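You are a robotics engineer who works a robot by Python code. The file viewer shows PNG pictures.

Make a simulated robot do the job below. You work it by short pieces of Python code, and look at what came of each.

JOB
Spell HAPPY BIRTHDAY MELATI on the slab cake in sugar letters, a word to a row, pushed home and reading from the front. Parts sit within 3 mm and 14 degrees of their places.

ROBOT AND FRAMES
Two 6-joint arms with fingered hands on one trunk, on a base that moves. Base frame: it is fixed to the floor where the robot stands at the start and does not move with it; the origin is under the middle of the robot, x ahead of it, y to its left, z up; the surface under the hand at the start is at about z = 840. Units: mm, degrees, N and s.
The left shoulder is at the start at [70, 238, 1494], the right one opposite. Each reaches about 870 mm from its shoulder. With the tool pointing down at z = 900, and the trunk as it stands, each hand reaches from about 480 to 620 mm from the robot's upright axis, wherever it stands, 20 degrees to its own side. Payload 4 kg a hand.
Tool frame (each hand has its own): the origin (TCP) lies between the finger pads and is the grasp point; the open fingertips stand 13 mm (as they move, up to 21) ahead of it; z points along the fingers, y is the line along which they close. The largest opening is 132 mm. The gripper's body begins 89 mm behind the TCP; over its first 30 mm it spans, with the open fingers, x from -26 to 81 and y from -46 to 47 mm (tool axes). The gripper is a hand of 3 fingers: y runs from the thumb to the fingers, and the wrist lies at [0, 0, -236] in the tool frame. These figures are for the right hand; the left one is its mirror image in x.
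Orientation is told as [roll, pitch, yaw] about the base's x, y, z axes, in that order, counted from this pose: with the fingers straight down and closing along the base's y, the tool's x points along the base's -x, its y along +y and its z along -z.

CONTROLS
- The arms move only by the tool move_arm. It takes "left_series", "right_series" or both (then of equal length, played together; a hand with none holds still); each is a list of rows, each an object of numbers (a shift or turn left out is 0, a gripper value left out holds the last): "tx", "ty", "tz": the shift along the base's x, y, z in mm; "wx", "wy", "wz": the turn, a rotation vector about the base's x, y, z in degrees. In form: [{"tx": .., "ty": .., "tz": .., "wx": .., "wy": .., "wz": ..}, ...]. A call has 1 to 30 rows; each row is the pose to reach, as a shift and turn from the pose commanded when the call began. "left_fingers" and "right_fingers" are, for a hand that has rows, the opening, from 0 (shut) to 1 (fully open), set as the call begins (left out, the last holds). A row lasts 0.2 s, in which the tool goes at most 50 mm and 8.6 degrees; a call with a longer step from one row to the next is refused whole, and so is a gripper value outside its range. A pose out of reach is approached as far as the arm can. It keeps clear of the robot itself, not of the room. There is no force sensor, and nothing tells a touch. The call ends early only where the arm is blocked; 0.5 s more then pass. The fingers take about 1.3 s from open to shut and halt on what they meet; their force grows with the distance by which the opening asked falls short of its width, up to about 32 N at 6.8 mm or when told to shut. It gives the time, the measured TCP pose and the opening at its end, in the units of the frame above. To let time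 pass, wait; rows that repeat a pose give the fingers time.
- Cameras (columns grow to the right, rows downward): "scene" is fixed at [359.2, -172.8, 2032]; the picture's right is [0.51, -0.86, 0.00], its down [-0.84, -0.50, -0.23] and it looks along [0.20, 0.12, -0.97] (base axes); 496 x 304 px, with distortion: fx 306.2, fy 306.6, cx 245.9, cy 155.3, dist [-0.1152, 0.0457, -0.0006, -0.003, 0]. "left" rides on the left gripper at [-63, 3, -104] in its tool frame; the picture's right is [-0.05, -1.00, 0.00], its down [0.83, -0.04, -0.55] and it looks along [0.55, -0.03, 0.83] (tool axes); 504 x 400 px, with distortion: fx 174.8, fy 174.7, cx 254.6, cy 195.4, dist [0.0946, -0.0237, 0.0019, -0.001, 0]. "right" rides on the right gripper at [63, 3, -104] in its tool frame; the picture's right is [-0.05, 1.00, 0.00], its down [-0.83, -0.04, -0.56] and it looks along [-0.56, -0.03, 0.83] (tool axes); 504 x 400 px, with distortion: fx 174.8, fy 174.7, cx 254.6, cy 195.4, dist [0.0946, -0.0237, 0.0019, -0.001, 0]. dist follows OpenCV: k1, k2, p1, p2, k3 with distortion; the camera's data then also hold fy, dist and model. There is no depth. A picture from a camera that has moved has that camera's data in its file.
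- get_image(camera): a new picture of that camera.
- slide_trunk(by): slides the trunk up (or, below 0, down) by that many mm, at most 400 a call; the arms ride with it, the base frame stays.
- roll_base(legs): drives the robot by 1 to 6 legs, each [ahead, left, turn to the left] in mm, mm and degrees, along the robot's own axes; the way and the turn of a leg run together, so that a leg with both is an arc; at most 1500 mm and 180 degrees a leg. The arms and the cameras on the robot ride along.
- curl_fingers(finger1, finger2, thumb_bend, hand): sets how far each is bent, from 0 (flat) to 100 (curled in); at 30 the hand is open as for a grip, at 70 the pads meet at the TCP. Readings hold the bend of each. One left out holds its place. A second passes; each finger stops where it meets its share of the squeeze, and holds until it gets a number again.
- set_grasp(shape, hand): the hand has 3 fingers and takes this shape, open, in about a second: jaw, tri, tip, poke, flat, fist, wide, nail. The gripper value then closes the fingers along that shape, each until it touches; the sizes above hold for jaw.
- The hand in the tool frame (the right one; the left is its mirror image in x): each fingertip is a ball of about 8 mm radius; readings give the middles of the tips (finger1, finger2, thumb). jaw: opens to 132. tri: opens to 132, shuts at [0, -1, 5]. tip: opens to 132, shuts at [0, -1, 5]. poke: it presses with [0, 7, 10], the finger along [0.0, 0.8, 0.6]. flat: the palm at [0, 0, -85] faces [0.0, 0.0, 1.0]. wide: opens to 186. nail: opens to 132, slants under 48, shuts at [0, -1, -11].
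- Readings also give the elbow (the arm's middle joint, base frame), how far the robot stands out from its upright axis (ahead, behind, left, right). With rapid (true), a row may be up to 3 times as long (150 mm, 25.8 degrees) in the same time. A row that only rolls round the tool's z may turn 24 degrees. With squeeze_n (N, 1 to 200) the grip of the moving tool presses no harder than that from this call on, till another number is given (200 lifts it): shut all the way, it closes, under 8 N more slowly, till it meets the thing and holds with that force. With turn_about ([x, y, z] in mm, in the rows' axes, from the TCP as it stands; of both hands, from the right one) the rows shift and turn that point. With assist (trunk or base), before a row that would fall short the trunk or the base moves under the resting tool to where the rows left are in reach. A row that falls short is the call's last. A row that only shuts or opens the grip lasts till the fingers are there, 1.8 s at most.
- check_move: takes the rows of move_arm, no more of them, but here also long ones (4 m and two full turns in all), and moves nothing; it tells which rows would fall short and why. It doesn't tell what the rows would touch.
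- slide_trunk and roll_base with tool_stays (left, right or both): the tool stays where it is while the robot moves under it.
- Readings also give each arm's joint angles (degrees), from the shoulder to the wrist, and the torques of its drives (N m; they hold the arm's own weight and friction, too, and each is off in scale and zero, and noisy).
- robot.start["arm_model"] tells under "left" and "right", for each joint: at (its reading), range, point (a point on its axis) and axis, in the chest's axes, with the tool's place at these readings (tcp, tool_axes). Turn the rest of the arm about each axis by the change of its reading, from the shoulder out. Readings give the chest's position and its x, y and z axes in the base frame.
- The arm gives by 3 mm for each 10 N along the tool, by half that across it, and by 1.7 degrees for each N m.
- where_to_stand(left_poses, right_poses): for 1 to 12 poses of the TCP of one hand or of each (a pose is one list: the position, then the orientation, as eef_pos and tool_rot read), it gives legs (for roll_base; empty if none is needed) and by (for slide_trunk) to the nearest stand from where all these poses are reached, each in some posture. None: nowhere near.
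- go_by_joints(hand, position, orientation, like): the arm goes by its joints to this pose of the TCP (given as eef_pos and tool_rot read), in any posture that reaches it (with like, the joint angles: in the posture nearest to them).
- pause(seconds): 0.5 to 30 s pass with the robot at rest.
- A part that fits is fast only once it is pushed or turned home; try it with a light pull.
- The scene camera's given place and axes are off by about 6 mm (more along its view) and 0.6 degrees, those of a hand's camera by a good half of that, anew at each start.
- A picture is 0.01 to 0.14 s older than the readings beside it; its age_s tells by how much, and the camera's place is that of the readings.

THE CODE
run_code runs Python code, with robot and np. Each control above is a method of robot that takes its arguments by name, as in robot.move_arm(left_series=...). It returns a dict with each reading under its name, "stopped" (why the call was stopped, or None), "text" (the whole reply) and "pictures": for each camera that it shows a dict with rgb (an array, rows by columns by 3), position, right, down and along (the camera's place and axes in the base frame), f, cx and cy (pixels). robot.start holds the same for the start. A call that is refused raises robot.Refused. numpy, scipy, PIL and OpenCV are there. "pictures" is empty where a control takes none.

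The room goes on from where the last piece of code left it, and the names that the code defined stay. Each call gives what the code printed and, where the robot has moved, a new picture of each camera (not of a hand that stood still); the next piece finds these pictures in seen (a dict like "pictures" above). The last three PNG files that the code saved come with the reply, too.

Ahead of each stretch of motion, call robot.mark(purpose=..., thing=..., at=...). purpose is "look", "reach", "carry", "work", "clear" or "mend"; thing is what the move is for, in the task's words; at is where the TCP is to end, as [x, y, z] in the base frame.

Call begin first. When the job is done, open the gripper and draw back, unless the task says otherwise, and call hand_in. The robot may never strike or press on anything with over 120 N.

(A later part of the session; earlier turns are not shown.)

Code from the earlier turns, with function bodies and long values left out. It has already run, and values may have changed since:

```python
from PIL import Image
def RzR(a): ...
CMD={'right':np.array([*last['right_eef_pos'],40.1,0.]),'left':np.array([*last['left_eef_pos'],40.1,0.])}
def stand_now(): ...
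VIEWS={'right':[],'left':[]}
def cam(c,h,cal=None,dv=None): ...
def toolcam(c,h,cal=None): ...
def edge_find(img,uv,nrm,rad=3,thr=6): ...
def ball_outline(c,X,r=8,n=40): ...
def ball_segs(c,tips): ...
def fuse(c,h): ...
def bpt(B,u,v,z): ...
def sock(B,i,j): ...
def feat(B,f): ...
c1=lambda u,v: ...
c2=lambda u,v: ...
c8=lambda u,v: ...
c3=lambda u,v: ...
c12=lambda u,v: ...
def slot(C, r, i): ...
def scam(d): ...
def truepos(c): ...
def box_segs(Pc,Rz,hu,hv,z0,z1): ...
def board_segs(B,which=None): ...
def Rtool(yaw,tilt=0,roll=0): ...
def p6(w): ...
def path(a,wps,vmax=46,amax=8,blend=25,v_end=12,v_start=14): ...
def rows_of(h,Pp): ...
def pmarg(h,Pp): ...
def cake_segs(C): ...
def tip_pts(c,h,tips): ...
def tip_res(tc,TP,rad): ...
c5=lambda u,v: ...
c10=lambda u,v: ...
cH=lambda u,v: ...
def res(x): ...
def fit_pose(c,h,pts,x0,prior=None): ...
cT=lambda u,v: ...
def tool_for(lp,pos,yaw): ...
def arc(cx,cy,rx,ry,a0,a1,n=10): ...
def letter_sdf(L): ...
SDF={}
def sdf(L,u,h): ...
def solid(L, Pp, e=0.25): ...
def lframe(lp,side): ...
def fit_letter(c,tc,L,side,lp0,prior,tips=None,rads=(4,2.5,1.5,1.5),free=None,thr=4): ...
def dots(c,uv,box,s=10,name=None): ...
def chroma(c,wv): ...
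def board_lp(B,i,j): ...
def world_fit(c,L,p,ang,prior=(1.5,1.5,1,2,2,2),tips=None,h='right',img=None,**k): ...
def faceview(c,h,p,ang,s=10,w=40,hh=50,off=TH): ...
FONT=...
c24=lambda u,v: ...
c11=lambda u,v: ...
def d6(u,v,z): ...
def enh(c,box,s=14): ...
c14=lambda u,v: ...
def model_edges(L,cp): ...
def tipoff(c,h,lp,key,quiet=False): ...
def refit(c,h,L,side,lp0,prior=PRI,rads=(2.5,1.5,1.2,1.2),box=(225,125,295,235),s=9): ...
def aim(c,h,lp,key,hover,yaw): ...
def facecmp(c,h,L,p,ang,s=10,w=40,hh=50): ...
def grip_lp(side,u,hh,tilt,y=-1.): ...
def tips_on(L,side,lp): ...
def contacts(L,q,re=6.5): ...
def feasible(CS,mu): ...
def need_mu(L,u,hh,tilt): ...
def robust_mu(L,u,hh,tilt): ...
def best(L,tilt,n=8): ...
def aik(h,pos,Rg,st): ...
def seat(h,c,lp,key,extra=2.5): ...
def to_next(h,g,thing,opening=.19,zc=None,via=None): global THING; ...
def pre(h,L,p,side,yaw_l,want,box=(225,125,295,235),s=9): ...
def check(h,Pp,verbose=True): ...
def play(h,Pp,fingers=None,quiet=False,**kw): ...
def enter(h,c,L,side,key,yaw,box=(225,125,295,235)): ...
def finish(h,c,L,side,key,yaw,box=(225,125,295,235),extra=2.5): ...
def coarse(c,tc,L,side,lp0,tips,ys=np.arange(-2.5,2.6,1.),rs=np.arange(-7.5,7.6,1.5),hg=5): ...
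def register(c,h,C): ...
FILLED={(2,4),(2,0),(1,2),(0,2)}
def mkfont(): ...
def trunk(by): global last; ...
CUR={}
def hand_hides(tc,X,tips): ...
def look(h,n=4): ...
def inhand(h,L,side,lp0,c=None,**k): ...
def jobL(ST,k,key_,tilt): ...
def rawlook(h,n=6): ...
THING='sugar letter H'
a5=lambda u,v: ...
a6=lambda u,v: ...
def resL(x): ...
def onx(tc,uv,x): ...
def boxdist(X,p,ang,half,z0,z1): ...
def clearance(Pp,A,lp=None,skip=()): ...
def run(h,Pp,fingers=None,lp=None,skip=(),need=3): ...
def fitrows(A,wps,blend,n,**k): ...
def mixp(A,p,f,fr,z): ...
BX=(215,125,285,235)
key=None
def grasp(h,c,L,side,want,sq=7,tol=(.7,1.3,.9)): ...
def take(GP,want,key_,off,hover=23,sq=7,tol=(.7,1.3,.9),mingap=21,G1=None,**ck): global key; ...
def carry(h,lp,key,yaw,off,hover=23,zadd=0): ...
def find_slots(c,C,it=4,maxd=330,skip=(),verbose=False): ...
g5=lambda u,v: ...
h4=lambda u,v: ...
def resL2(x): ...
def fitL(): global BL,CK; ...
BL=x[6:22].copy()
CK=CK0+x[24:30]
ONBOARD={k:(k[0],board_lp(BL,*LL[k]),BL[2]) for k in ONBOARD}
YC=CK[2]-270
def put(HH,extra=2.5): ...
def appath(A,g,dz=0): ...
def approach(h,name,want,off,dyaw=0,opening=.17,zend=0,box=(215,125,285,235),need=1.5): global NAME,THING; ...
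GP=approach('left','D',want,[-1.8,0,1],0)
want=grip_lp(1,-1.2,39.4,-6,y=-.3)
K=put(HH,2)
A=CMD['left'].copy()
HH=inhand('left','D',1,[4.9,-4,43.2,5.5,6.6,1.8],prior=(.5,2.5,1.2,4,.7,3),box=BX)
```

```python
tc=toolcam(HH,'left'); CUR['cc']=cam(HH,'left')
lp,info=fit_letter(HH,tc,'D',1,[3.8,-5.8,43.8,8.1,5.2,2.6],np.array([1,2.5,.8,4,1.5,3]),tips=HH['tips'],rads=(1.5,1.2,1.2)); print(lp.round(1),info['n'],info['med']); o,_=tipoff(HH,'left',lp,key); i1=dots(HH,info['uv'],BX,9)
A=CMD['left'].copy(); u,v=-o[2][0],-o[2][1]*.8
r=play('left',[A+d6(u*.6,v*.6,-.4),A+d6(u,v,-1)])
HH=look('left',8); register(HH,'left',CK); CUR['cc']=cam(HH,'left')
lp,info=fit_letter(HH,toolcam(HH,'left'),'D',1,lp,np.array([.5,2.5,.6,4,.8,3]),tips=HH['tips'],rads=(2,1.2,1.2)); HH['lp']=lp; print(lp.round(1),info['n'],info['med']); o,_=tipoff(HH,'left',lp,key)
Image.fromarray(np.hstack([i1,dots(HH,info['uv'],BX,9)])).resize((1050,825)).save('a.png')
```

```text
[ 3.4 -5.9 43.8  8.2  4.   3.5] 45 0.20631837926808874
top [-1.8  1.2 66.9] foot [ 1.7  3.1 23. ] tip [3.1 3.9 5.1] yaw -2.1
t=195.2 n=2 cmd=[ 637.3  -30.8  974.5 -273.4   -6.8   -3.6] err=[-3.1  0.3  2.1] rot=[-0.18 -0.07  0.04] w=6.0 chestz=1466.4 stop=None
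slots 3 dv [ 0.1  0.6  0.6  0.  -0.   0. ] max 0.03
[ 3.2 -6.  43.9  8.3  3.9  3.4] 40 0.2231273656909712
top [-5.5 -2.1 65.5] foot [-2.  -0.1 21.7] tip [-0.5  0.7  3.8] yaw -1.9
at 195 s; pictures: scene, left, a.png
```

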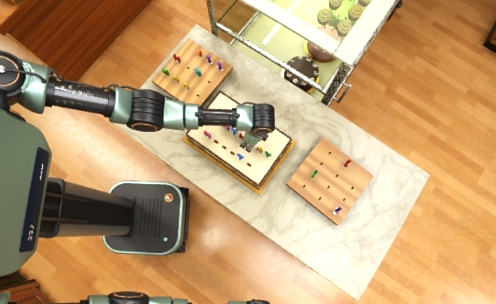

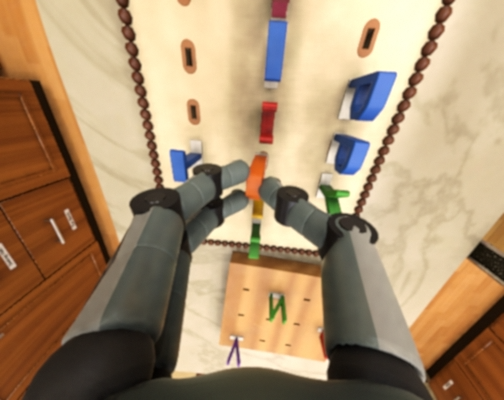

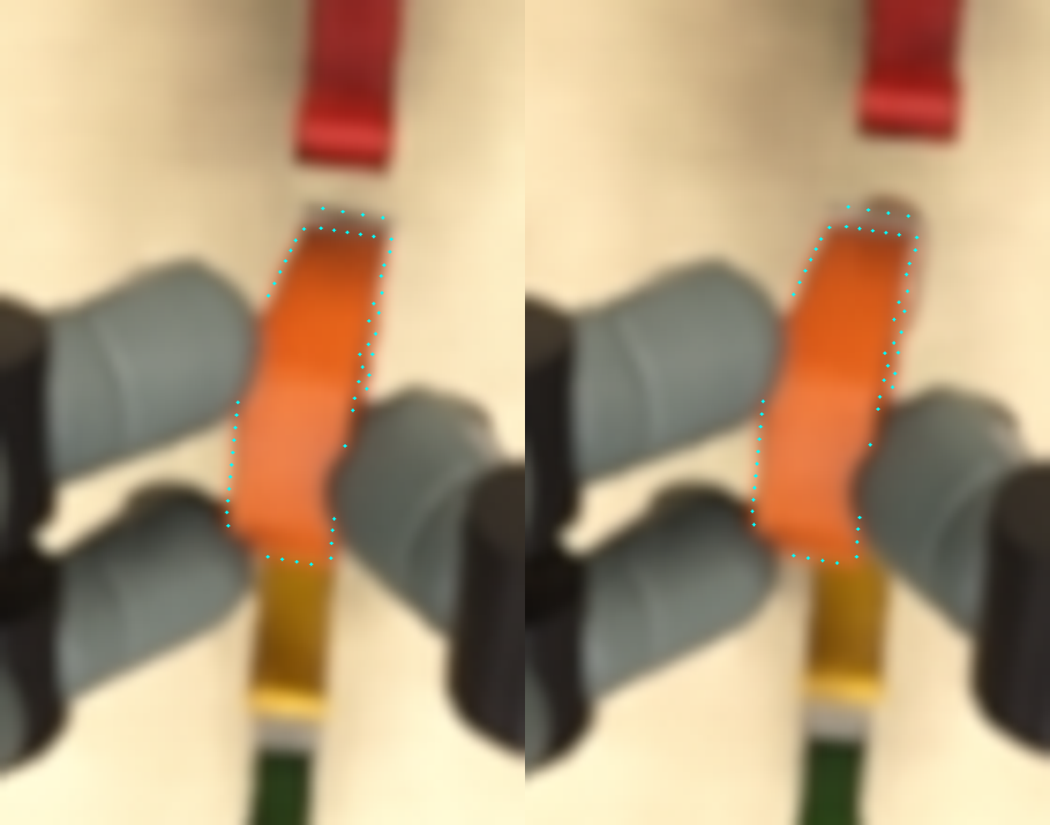

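```python
import inspect
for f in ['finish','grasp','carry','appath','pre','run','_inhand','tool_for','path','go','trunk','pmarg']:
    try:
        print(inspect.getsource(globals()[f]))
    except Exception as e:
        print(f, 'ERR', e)
HH=inhand('left','D',1,HH['lp'],box=BX); register(HH,'left',CK); tipoff(HH,'left',HH['lp'],key)
print(HH['lp'])
Image.fromarray(np.hstack([HH['raw'],HH['im']])).save('a.png')
```

```text
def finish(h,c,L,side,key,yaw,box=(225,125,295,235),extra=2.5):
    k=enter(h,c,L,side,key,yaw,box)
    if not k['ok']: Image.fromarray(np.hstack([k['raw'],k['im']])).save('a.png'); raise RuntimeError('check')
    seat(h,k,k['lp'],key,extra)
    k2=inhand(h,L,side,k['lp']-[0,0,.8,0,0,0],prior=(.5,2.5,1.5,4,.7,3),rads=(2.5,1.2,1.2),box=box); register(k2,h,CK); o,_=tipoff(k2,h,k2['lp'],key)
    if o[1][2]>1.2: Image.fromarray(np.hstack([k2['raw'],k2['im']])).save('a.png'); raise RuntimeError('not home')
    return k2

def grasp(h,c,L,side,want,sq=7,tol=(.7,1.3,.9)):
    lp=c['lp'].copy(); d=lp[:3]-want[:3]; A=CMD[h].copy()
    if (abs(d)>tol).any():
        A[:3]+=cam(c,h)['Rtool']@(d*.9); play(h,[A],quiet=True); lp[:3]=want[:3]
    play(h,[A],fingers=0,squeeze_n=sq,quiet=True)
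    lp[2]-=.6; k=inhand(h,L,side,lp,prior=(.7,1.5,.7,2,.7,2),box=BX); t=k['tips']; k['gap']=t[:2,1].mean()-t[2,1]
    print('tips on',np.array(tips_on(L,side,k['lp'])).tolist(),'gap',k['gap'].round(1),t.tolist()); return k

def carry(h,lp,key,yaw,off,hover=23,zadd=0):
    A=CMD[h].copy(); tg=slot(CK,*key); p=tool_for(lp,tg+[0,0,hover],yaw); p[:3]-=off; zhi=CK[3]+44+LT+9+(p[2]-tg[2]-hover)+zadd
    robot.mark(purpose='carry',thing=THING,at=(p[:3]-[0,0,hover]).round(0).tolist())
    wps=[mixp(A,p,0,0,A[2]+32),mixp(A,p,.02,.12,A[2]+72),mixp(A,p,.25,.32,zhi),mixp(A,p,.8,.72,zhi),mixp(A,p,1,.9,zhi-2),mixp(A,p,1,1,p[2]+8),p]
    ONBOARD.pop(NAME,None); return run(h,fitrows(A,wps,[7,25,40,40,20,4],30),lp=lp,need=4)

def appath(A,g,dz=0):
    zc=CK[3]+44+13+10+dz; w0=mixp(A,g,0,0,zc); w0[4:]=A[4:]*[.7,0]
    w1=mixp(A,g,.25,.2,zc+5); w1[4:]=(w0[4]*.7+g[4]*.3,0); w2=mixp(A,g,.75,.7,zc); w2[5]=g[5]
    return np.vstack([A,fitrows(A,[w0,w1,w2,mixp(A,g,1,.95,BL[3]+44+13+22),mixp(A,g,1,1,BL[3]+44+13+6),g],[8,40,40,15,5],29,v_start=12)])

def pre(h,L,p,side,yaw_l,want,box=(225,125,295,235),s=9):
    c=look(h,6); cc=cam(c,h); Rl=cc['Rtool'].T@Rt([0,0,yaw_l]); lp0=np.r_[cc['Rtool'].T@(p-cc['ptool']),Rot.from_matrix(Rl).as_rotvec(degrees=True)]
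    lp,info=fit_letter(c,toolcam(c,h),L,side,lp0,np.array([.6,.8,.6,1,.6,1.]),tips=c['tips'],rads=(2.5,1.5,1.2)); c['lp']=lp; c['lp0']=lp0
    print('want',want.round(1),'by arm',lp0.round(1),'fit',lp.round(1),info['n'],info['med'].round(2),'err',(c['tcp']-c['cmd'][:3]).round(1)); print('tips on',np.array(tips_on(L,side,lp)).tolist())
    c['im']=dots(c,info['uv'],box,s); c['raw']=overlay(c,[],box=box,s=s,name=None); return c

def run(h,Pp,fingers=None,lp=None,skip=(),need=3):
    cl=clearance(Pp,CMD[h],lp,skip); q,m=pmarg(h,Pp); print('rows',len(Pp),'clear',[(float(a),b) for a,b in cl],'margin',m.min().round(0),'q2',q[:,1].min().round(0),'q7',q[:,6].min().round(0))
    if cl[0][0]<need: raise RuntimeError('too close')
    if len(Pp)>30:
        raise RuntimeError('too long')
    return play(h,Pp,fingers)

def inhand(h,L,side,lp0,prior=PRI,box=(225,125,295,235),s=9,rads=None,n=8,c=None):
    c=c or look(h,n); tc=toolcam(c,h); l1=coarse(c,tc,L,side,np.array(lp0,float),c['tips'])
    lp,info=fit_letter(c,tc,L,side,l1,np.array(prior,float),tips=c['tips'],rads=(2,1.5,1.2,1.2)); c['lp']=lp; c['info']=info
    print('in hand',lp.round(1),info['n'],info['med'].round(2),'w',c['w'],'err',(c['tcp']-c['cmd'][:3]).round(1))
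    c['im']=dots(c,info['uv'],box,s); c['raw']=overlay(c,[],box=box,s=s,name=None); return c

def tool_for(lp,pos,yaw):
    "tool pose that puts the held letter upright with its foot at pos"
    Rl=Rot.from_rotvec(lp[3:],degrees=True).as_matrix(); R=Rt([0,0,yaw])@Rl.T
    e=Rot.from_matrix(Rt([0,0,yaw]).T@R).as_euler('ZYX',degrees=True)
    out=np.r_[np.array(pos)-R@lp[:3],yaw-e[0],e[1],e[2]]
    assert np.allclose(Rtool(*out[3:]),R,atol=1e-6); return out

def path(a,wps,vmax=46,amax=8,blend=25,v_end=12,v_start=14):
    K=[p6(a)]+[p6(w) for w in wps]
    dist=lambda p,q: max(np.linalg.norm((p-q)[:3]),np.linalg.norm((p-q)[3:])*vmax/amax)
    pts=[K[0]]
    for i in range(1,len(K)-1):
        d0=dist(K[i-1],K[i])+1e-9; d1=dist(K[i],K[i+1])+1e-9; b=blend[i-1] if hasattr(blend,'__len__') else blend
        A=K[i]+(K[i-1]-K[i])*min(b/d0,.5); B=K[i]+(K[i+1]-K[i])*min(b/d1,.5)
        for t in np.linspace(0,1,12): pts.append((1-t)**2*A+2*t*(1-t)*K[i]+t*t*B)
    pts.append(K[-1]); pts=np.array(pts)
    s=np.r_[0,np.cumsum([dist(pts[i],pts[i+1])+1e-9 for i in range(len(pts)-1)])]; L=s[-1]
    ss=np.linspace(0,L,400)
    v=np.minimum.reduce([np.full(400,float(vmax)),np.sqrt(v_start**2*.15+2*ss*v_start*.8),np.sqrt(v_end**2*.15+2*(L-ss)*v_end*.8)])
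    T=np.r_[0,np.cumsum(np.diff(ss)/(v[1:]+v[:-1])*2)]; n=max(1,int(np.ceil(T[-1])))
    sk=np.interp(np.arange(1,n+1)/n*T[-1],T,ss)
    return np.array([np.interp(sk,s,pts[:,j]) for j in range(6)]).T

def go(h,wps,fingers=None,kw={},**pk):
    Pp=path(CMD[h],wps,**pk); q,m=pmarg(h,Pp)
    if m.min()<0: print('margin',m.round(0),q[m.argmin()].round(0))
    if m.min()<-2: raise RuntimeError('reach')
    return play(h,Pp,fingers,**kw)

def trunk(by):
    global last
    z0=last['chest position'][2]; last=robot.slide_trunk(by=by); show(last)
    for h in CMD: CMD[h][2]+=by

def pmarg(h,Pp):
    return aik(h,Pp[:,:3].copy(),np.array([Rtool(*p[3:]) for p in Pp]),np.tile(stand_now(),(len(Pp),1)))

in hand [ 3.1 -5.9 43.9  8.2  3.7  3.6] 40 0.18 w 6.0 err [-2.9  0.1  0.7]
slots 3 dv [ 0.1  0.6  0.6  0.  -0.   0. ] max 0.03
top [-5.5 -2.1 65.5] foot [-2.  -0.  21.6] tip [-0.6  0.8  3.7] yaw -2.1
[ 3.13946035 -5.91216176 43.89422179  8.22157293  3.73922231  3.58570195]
at 195 s; pictures: a.png
```

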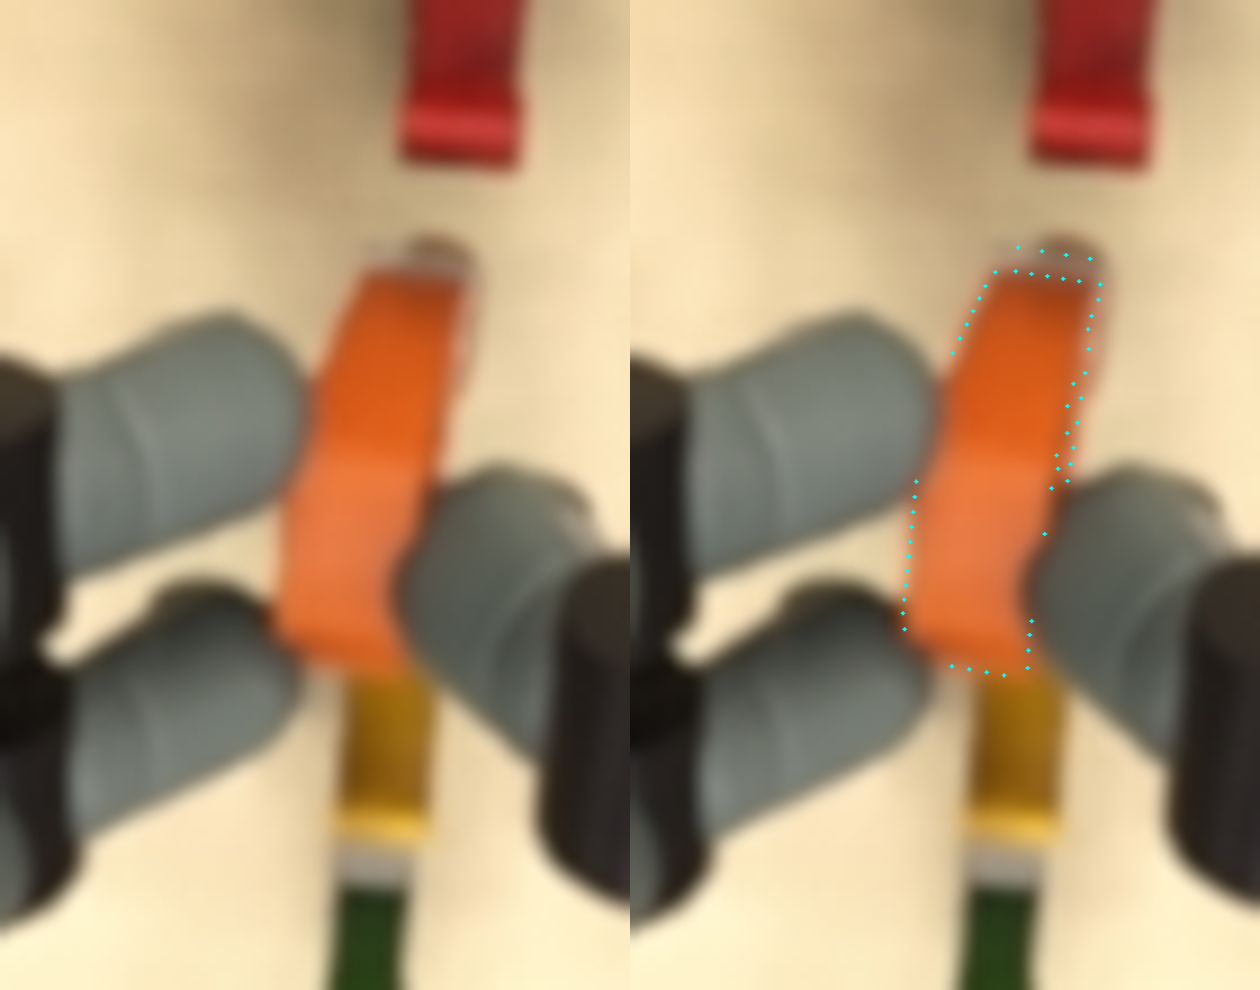

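```python
A=CMD['left'].copy()
robot.mark(purpose='work',thing=THING,at=(A[:3]-[0,0,22]).round(0).tolist())
r=play('left',[A+d6(.4,-.6,-1.5),A+d6(.4,-.6,-4.5),A+d6(.5,-.5,-8)])
K=inhand('left','D',1,HH['lp'],box=BX); register(K,'left',CK); tipoff(K,'left',K['lp'],key)
Image.fromarray(np.hstack([K['raw'],K['im']])).resize((840,660)).save('a.png')
```

```text
t=196.4 n=3 cmd=[ 637.7  -31.3  966.5 -273.4   -6.8   -3.6] err=[-1.8 -2.   0.4] rot=[-0.18 -0.07  0.14] w=6.7 chestz=1466.4 stop=None
in hand [ 3.  -5.9 43.8  7.5  3.5  4.2] 40 0.17 w 6.7 err [-1.5 -1.4  0.6]
slots 2 dv [-0.9  1.1  0.5  0.   0.  -0. ] max 0.06
top [-4.  -3.6 57.4] foot [-1.1 -1.4 13.5] tip [ 0.1 -0.4 -4.4] yaw -2.6
at 196 s; pictures: scene, left, a.png
```

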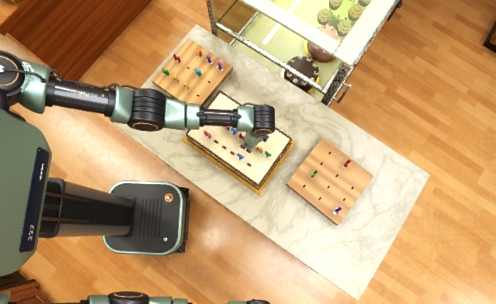

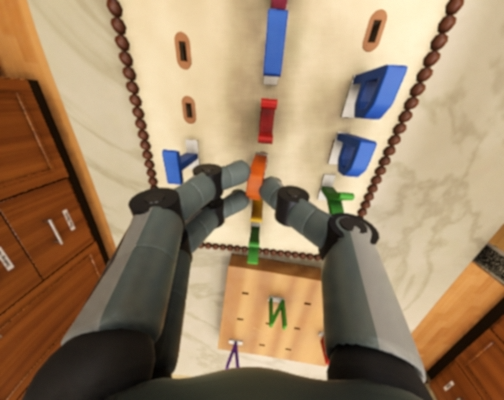

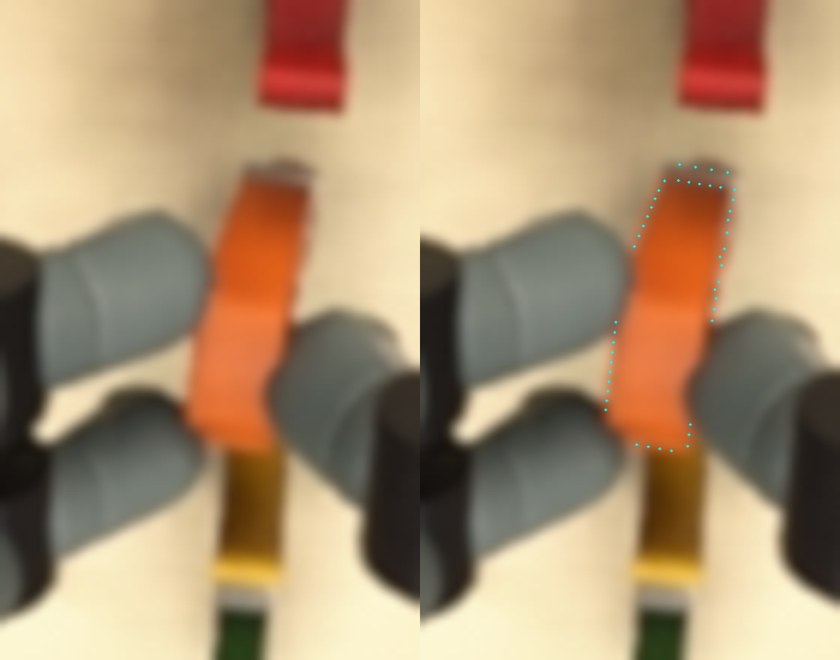

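```python
A=CMD['left'].copy()
r=play('left',[A+d6(1.5,1.5,-3),A+d6(2.8,2.6,-7),A+d6(3.4,3.0,-11),A+d6(3.5,3.0,-14),A+d6(3.5,3.0,-15.5)])
K2=inhand('left','D',1,K['lp']+[0,2.5,-.5,-3,0,0],prior=(.8,2.5,1.5,4,2,3),box=BX); register(K2,'left',CK); tipoff(K2,'left',K2['lp'],key)
Image.fromarray(np.hstack([K2['raw'],K2['im']])).resize((840,660)).save('a.png')
```

```text
t=197.9 n=5 cmd=[ 641.5  -28.6  951.  -273.4   -6.8   -3.6] err=[-1.2 -0.9  1.8] rot=[-0.08  0.02  0.05] w=6.5 chestz=1466.5 stop=None
in hand [ 3.8 -2.9 42.9  3.4  3.2  3. ] 41 0.18 w 6.5 err [-1.  -0.5  1.3]
slots 2 dv [-1.1  0.3  0.5  0.   0.  -0. ] max 0.08
top [ 0.  -1.8 43.6] foot [-0.2  0.8 -0.3] tip [ -0.4   1.9 -18.3] yaw -1.4
at 198 s; pictures: scene, left, a.png
```

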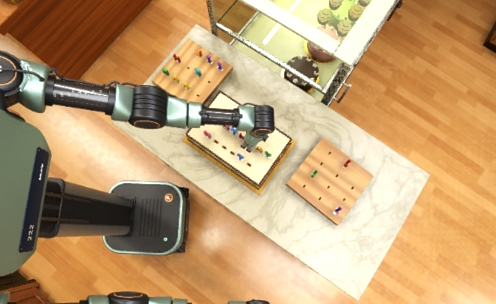

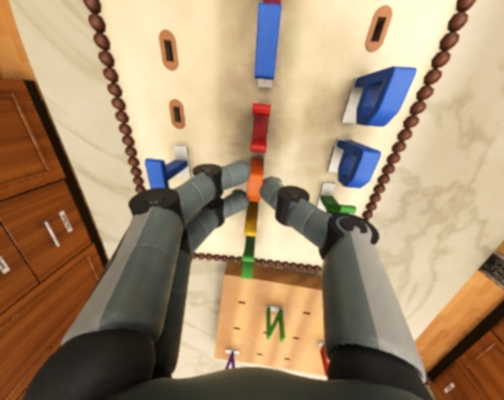

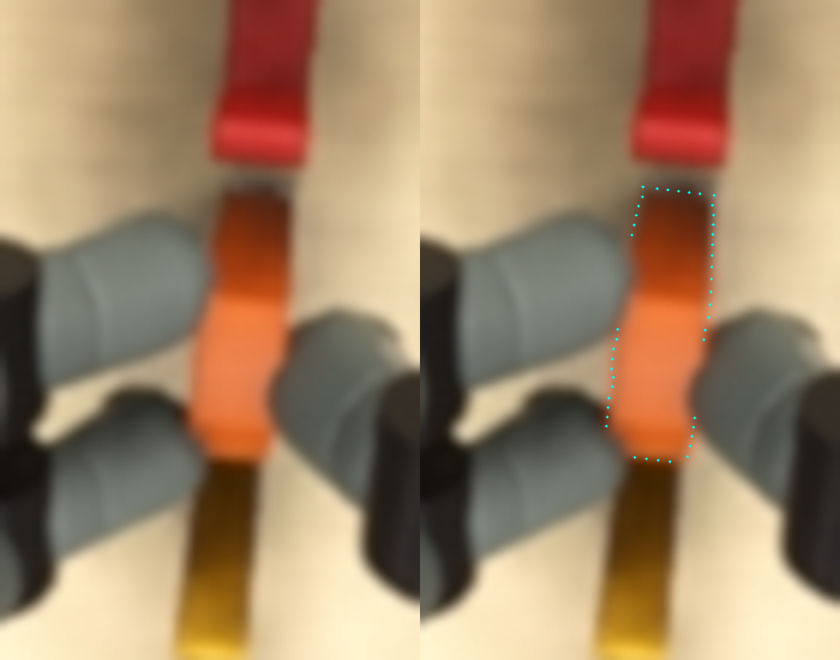

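```python
FILLED.add((1,5))
PLAN={'I1':((2,5),(0,41,0)),'A2':((2,3),(0,15.2,5)),'L':((2,2),(-.5,8.5,0)),'A3':((0,1),(0,15.2,6)),'E':((2,1),(-.3,40.5,5)),'H2':((0,0),(0,23.5,10)),'I2':((1,1),(0,41,0)),'B':((1,0),(-1,24,17))}
print(stand_now())
for n,(k,g) in PLAN.items():
    w=grip_lp(1,*g,y=-.5); a=tool_for(w,ONBOARD[n][1],BL[2]-180); b=tool_for(w,slot(CK,*k),YC)
    Pp=np.array([a,a+[0,0,85,0,0,0],b+[0,0,60,0,0,0],b])
    q,m=pmarg('left',Pp); print(n,k,a.round(0),b.round(0),m.round(0))
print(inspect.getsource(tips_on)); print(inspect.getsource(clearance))
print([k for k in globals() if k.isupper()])
```

```text
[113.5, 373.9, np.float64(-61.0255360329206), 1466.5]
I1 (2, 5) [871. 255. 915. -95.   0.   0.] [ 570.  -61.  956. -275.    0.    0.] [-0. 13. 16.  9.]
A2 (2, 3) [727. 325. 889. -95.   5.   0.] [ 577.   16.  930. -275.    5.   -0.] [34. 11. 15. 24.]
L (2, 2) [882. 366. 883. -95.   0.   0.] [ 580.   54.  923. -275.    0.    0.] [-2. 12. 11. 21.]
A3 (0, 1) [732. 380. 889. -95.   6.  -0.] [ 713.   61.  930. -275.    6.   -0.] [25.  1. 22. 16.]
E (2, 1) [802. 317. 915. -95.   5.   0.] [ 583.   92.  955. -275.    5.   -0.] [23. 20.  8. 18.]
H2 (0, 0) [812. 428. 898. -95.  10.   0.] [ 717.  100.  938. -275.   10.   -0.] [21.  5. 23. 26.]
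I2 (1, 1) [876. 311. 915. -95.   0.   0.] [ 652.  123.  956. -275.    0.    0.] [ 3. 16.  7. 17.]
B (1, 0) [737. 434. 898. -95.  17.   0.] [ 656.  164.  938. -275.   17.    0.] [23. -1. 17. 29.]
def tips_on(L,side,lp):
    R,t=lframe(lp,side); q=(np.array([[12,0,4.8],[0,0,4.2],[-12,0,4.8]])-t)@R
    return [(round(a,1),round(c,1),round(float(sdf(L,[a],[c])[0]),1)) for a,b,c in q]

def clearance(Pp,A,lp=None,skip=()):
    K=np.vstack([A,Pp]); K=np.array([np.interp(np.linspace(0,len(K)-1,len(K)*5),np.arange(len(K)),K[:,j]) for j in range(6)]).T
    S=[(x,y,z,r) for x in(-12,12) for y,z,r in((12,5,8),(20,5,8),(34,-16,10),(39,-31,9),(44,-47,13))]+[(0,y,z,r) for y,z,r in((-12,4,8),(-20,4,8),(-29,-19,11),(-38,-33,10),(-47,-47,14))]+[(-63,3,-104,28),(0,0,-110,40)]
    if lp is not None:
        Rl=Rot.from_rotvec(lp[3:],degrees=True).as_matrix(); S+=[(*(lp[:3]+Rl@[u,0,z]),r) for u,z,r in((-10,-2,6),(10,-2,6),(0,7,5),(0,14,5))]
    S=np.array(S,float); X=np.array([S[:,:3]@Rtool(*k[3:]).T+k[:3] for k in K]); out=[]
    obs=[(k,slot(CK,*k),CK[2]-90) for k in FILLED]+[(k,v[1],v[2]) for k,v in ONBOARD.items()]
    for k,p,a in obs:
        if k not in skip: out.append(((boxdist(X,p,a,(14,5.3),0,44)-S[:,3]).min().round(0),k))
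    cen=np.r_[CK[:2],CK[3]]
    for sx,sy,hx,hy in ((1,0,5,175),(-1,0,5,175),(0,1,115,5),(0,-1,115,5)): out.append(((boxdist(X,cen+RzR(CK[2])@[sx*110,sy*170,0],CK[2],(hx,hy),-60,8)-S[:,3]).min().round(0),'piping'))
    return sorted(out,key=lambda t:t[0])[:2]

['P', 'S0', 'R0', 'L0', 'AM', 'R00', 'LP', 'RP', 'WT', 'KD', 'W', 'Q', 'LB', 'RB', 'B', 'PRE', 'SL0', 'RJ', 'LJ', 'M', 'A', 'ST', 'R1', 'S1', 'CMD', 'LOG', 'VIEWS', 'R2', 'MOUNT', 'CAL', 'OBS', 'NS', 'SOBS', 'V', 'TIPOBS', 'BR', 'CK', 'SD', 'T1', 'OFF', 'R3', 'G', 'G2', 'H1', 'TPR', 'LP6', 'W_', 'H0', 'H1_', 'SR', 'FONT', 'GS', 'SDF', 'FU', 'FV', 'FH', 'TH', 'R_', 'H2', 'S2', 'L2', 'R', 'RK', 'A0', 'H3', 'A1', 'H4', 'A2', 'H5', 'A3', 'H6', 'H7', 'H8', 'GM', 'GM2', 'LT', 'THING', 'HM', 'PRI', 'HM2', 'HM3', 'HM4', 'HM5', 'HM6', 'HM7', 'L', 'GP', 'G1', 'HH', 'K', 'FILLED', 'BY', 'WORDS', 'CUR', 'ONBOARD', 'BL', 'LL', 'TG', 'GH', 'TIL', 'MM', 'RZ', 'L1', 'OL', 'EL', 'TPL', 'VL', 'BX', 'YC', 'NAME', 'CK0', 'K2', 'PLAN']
at 198 s; pictures: none, as the robot has not moved
```

```python
for dz in (0,-10,-20,-30):
    st=np.array(stand_now()); st[3]+=dz; print('dz',dz)
    for n,(k,g) in PLAN.items():
        w=grip_lp(1,*g,y=-.5); a=tool_for(w,ONBOARD[n][1],BL[2]-180); b=tool_for(w,slot(CK,*k),YC)
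        Pp=np.array([a,a+[0,0,70,0,0,0],b+[0,0,60,0,0,0],b])
        q,m=aik('left',Pp[:,:3].copy(),np.array([Rtool(*p[3:]) for p in Pp]),np.tile(st,(len(Pp),1))); print(' ',n,m.round(0), q[0].round(0) if n in('I1','L') else '')
```

```text
dz 0
  I1 [-0. 11. 16.  9.] [ 34.  37.   0.  29.  32. -72.  22.]
  A2 [34. 14. 15. 24.] 
  L [-2. 10. 11. 21.] [ 27.  44.   0.  22.  43. -65.  11.]
  A3 [25.  4. 22. 16.] 
  E [23. 24.  8. 18.] 
  H2 [21. 10. 23. 26.] 
  I2 [ 3. 14.  7. 17.] 
  B [23.  3. 17. 29.] 
dz -10
  I1 [ 2. 12. 14. 11.] [ 32.  38.   0.  34.  33. -75.  24.]
  A2 [31. 12. 13. 24.] 
  L [ 0. 12.  9. 20.] [ 22.  45.   0.  30.  45. -68.  14.]
  A3 [21.  2. 20. 17.] 
  E [24. 21.  6. 16.] 
  H2 [23.  6. 22. 28.] 
  I2 [ 5. 15.  6. 15.] 
  B [20.  0. 16. 27.] 
dz -20
  I1 [ 3. 13. 13. 12.] [ 30.  39.   0.  38.  34. -77.  25.]
  A2 [28. 10. 12. 22.] 
  L [ 2. 13.  7. 18.] [ 19.  46.   0.  35.  47. -70.  16.]
  A3 [18. -0. 19. 19.] 
  E [26. 19.  4. 14.] 
  H2 [25.  3. 20. 29.] 
  I2 [ 6. 16.  4. 14.] 
  B [17. -2. 14. 25.] 
dz -30
  I1 [ 5. 14. 11. 14.] [ 29.  40.   0.  41.  35. -79.  26.]
  A2 [25.  8. 10. 20.] 
  L [ 4. 15.  6. 16.] [ 17.  47.   0.  39.  48. -71.  18.]
  A3 [15. -2. 17. 21.] 
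  E [28. 16.  3. 13.] 
  H2 [24.  1. 19. 28.] 
  I2 [ 8. 18.  3. 12.] 
  B [14. -4. 13. 23.]
at 198 s; pictures: none, as the robot has not moved
```

```python
OFFB=np.array([-2,.3,1.2])
for nm,gs in (('I1',[(0,41,-4),(0,41,0),(0,41,4)]),('L',[(-.5,8.5,0),(-.5,8.5,-3),(-.5,8.5,3)])):
  for gg in gs:
    w=grip_lp(1,*gg,y=-.5); g=tool_for(w,ONBOARD[nm][1],BL[2]-180); g[:3]-=OFFB
    Pp=appath(CMD['left'].copy(),g); rr=check('left',Pp,False); q,m=pmarg('left',Pp)
    b=tool_for(w,slot(CK,*PLAN[nm][0]),YC); q2,m2=pmarg('left',np.array([b+[0,0,55,0,0,0],b]))
    print(nm,gg,len(Pp),m.round(0)[-4:],m.min().round(0),m2.round(0),rr['text'][:200])
```

```text
I1 (0, 41, -4) 28 [4. 3. 1. 0.] -2.0 [12.  5.] every row is in reach
left fingertips at the last pose, as now bent (base frame): [[880.0, 242.0, 911.0], [882.0, 266.0, 909.0], [858.0, 256.0, 912.0]]
I1 (0, 41, 0) 28 [ 4.  3.  0. -1.] -2.0 [17.  9.] every row is in reach
left fingertips at the last pose, as now bent (base frame): [[880.0, 242.0, 910.0], [882.0, 266.0, 910.0], [858.0, 256.0, 912.0]]
I1 (0, 41, 4) 28 [ 3.  1. -1. -2.] -2.0 [18. 14.] every row is in reach
left fingertips at the last pose, as now bent (base frame): [[880.0, 242.0, 909.0], [882.0, 266.0, 911.0], [858.0, 256.0, 912.0]]
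L (-0.5, 8.5, 0) 29 [ 5.  2. -1. -2.] -2.0 [12. 21.] every row is in reach
left fingertips at the last pose, as now bent (base frame): [[890.0, 353.0, 878.0], [892.0, 377.0, 878.0], [868.0, 367.0, 880.0]]
L (-0.5, 8.5, -3) 29 [ 5.  2. -1. -2.] -2.0 [10. 20.] every row is in reach
left fingertips at the last pose, as now bent (base frame): [[890.0, 353.0, 878.0], [892.0, 377.0, 877.0], [868.0, 367.0, 880.0]]
L (-0.5, 8.5, 3) 29 [ 5.  1. -1. -3.] -3.0 [14. 23.] every row is in reach
left fingertips at the last pose, as now bent (base frame): [[890.0, 353.0, 877.0], [892.0, 377.0, 878.0], [868.0, 367.0, 880.0]]
at 198 s; pictures: scene
```

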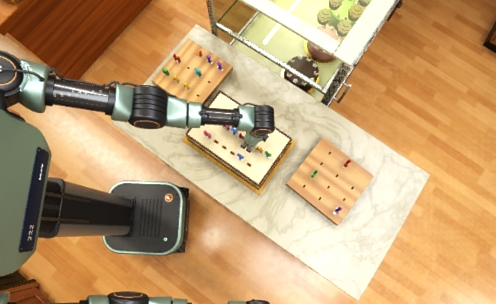

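```python
h='left'; name='I1'; want=grip_lp(1,0,41,0,y=-.5); pL=ONBOARD[name][1]
g=tool_for(want,pL,BL[2]-180); g[:3]-=OFFB; A=CMD[h].copy()
THING='sugar letter I'; NAME=name
zc=CK[3]+44+13+10; w0=mixp(A,g,0,0,zc); w0[4:]=A[4:]*[.9,.5]
w1=mixp(A,g,.25,.2,zc+5); w1[4:]=(w0[4]*.7,0); w2=mixp(A,g,.75,.7,zc); w2[5]=0
ge=g+[0,0,20,0,0,0]
Pp=np.vstack([A,fitrows(A,[w0,w1,w2,mixp(A,g,1,.95,ge[2]+12),ge],[8,40,40,10],29,v_start=12)])
print(Pp.round(0)[[0,1,2,3,4,-3,-2,-1]])
robot.mark(purpose='reach',thing=THING,at=g[:3].round(0).tolist())
run(h,Pp,.17,skip=(name,key),need=1.5)
GP=pre(h,'I',pL,1,BL[2]-180,want,box=(215,125,285,235)); Image.fromarray(np.hstack([GP['raw'],GP['im']])).resize((840,660)).save('a.png')
```

```text
[[ 641.  -29.  951. -273.   -7.   -4.]
 [ 641.  -29.  960. -273.   -7.   -3.]
 [ 643.  -27.  977. -273.   -6.   -2.]
 [ 651.  -17.  978. -268.   -6.   -1.]
 [ 662.   -4.  979. -261.   -5.   -1.]
 [ 873.  255.  939. -100.   -0.   -0.]
 [ 873.  255.  936.  -97.   -0.   -0.]
 [ 873.  255.  934.  -95.    0.    0.]]
rows 28 clear [(5.0, (1, 4)), (5.0, (1, 6))] margin -2.0 q2 2.0 q7 -124.0
t=205.3 n=28 cmd=[873.2 254.7 933.9 -95.4   0.    0. ] err=[ 0.2 -0.5  0.9] rot=[-0.28  0.23 -0.05] w=21.5 chestz=1465.9 stop=None
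want [ 0.  -0.5 45.6  0.   0.   0. ] by arm [ 0.9 -1.9 64.5 -0.2  0.3 -0.1] fit [ 0.3 -1.9 64.8  0.1  0.4 -0.1] 58 0.16 err [-0.4 -0.4  0.1]
tips on [[12.1, 59.9, 9.0], [0.1, 60.6, 9.0], [-11.9, 60.1, 9.0]]
at 205 s; pictures: scene, left, a.png
```

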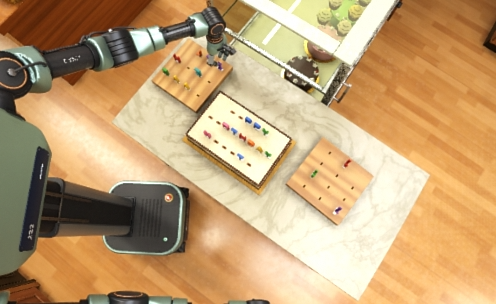

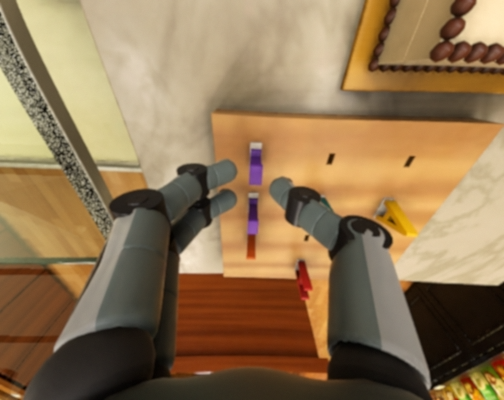

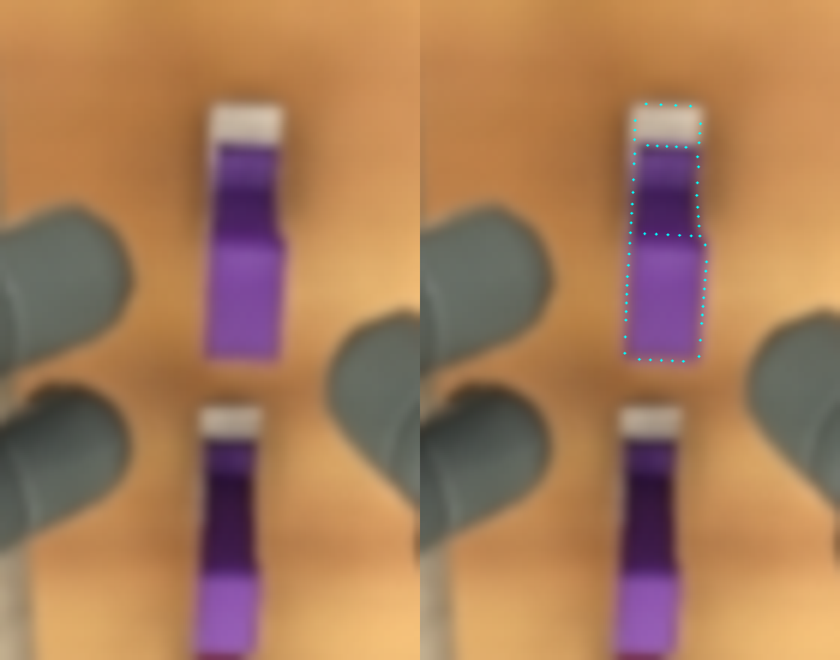

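```python
trunk(-19)
GP=pre(h,'I',pL,1,BL[2]-180,want,box=(215,125,285,235)); Image.fromarray(np.hstack([GP['raw'],GP['im']])).resize((840,660)).save('a.png')
print(CMD['left'],GP['tips'], FONT['I'])
```

```text
t 206.3 stopped None base [110.1, 380.3, -61.0] chest [115.4, 375.7, 1449.1]
left [871.4, 255.1, 917.2] [-0.2, -0.3, -95.5] w 21.5 q [29.1, 39.0, 0.0, 39.7, 34.5, -77.7, 25.8]
right [67.7, -259.3, 978.3] [-5.2, -34.0, 167.5] w 24.6 q [48.8, 2.5, 0.0, 30.8, -21.1, -105.4, 39.9]
want [ 0.  -0.5 45.6  0.   0.   0. ] by arm [ 0.4 -0.7 46.6 -0.2  0.3 -0.1] fit [ 0.3 -1.2 46.5 -0.2 -0.3 -0.3] 68 0.12 err [-1.6  0.1  1.2]
tips on [[11.5, 41.8, 2.6], [-0.5, 42.3, -1.5], [-12.5, 41.7, 3.6]]
[873.17709605 254.65953293 914.9023895  -95.44914226   0.           0.        ] [[-13.3  19.5   6.3]
 [ 12.6  19.2   5.8]
 [  0.3 -20.4   4. ]] [[(0, 5.8), (0, 41.2)], [(-6.3, 41.2), (6.3, 41.2)], [(-6.3, 5.8), (6.3, 5.8)]]
at 206 s; pictures: scene, right, left, a.png
```

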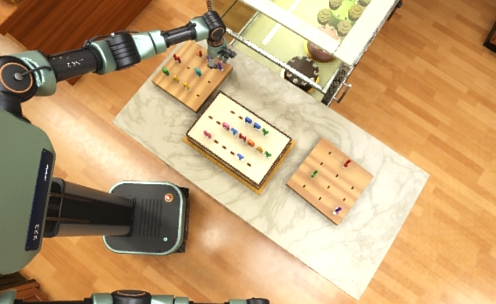

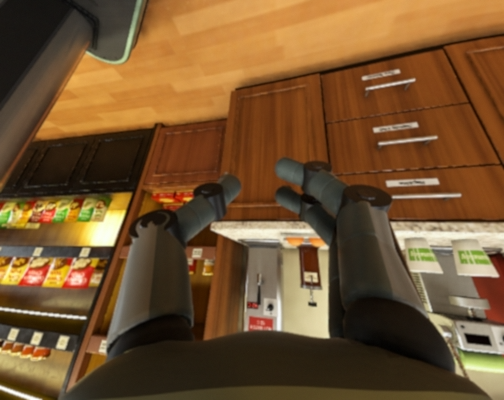

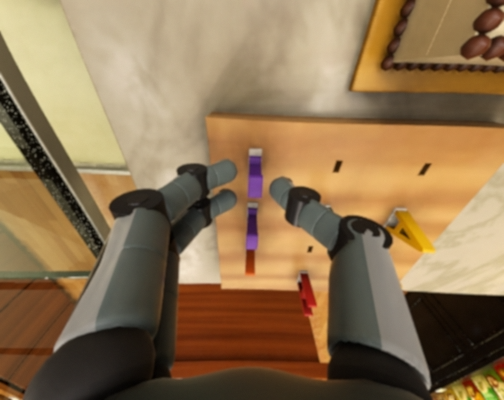

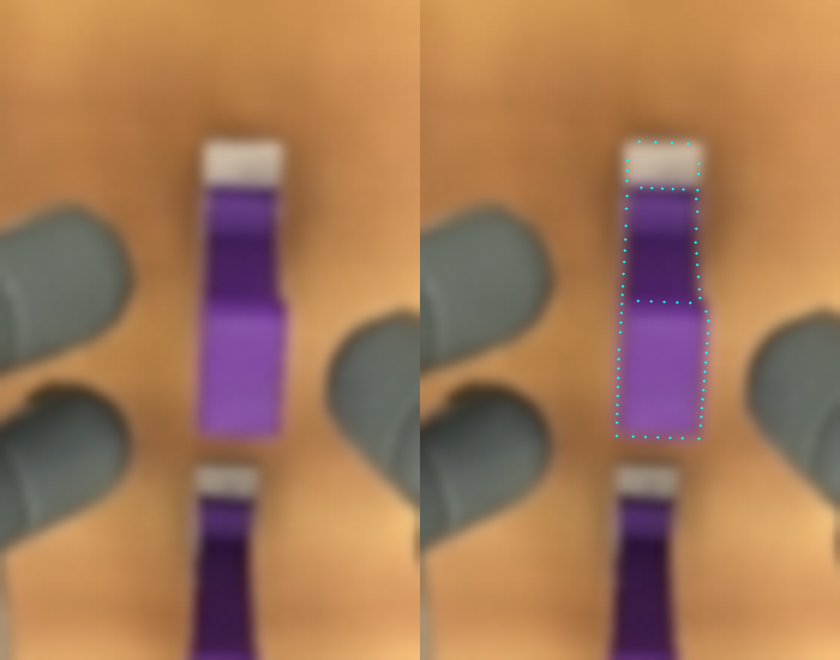

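```python
want=grip_lp(1,0,40.7,0,y=-.9)
G1=grasp('left',GP,'I',1,want,6,(.5,1.2,.8))
Image.fromarray(np.hstack([G1['raw'],G1['im']])).resize((840,660)).save('a.png')
```

```text
in hand [-0.  -1.2 44.7  1.4 -0.4 -0.9] 47 0.1 w 4.3 err [-0.5 -0.4  0.2]
tips on [[11.8, 40.0, 3.0], [-0.2, 40.5, -2.4], [-12.2, 39.8, 3.5]] gap 22.0 [[-12.5, 9.7, 5.4], [11.4, 10.4, 5.6], [0.1, -11.9, 4.2]]
at 208 s; pictures: scene, left, a.png
```

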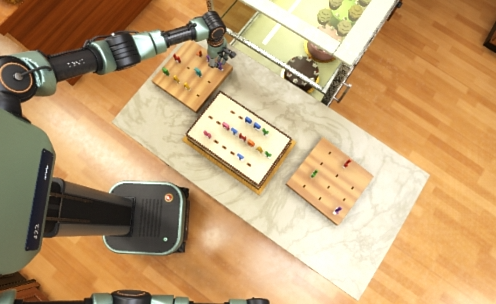

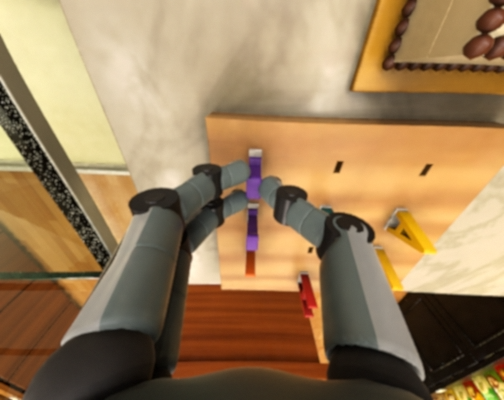

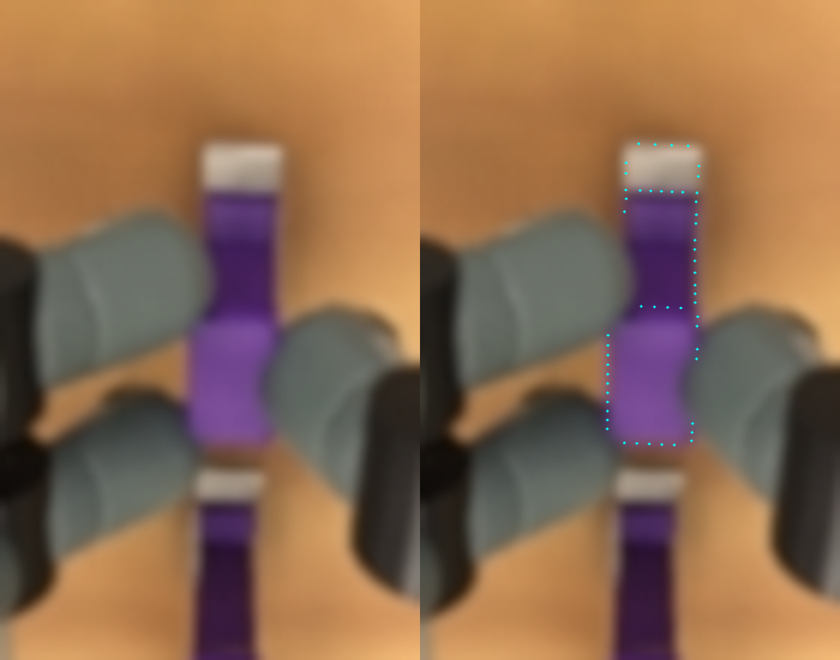

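```python
OFFC=np.array([-2.0,-.3,1.0])
HH=take(GP,want,(2,5),OFFC,hover=23,mingap=18,G1=G1)
```

```text
rows 28 clear [(7.0, (1, 4)), (8.0, (2, 4))] margin 4.0 q2 -6.0 q7 -121.0
t=214.1 n=28 cmd=[ 572.3  -60.1  976.6 -274.9    0.4   -0. ] err=[-2.8 -1.   1.6] rot=[-0.12  0.01  0.2 ] w=3.2 chestz=1448.0 stop=None
in hand [-0.2 -3.  44.6  3.7 -0.4 -3.3] 32 0.15 w 3.2 err [-2.7 -0.7  1.2]
slots 1 dv [-0.1  0.  -0.   0.   0.   0. ] max 0.01
top [-1.1 -0.4 67.2] foot [ 1.7 -0.4 23.3] tip [ 2.9 -0.4  5.3] yaw 3.5
at 214 s; pictures: scene, left, a.png
```

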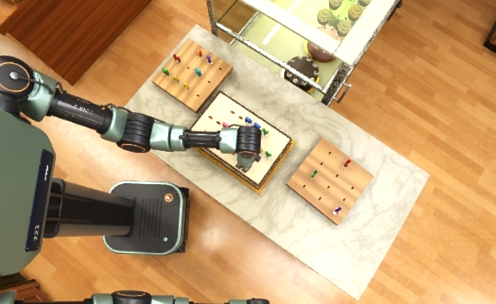

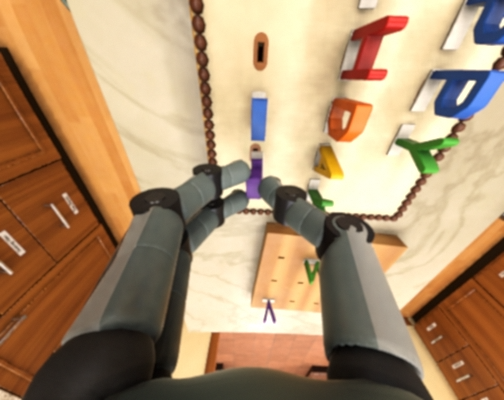

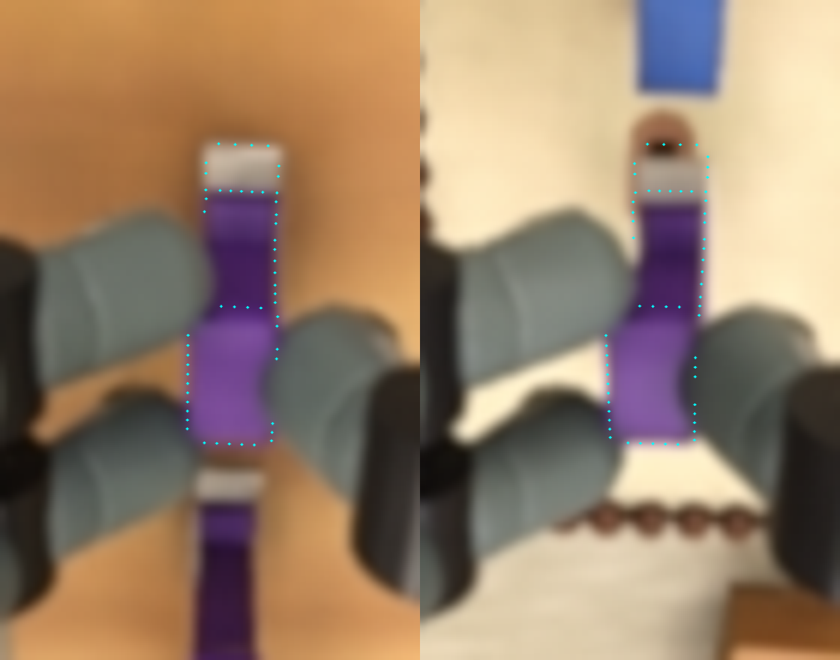

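```python
FONT['I']=[[(0,5.8),(0,41.2)],[(-5.6,41.2),(5.6,41.2)],[(-5.6,5.8),(5.6,5.8)]]; SDF.pop('I',None)
ims=[]
for c,l0s in ((G1,[G1['lp']]),(HH,[[-.2,-3,44.6,3.7,-.4,-3.3],[1.6,-3,44.3,3.7,2.2,-2],[0.8,-3,45.6,3.7,1,-2]])):
    for l0 in l0s:
        lp,info=fit_letter(c,toolcam(c,'left'),'I',1,np.array(l0,float),np.array([2,2.5,1.2,4,3,3.]),tips=c['tips'],rads=(3,2,1.5,1.2))
        print(lp.round(1),info['n'],info['med'].round(2),info['sd'].round(1),tips_on('I',1,lp)); ims.append(dots(c,info['uv'],BX,7))
Image.fromarray(np.hstack(ims)).save('a.png')
```

```text
[-0.5 -1.3 44.6  1.4 -2.1 -2.1] 52 0.19 [0.5 0.3 0.9 0.5 0.7 1.5] [(np.float64(10.9), np.float64(40.3), 2.8), (np.float64(-1.1), np.float64(40.4), -1.8), (np.float64(-13.0), np.float64(39.4), 5.1)]
[ 1.1 -3.2 45.3  3.8 -0.5 -4. ] 45 0.16 [0.5 0.3 1.  0.4 0.6 1.5] [(np.float64(10.4), np.float64(40.7), 2.2), (np.float64(-1.6), np.float64(41.2), -2.5), (np.float64(-13.6), np.float64(40.4), 5.4)]
[ 1.2 -3.2 45.2  3.9 -0.3 -3.9] 45 0.19 [0.5 0.3 1.  0.5 0.7 1.7] [(np.float64(10.5), np.float64(40.6), 2.3), (np.float64(-1.5), np.float64(41.1), -2.5), (np.float64(-13.5), np.float64(40.4), 5.3)]
[ 1.5 -3.2 46.1  4.  -0.6 -3.5] 44 0.16 [0.5 0.3 1.  0.5 0.6 1.8] [(np.float64(9.9), np.float64(41.5), 1.7), (np.float64(-2.1), np.float64(42.0), -1.8), (np.float64(-14.0), np.float64(41.2), 5.8)]
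at 214 s; pictures: a.png
```

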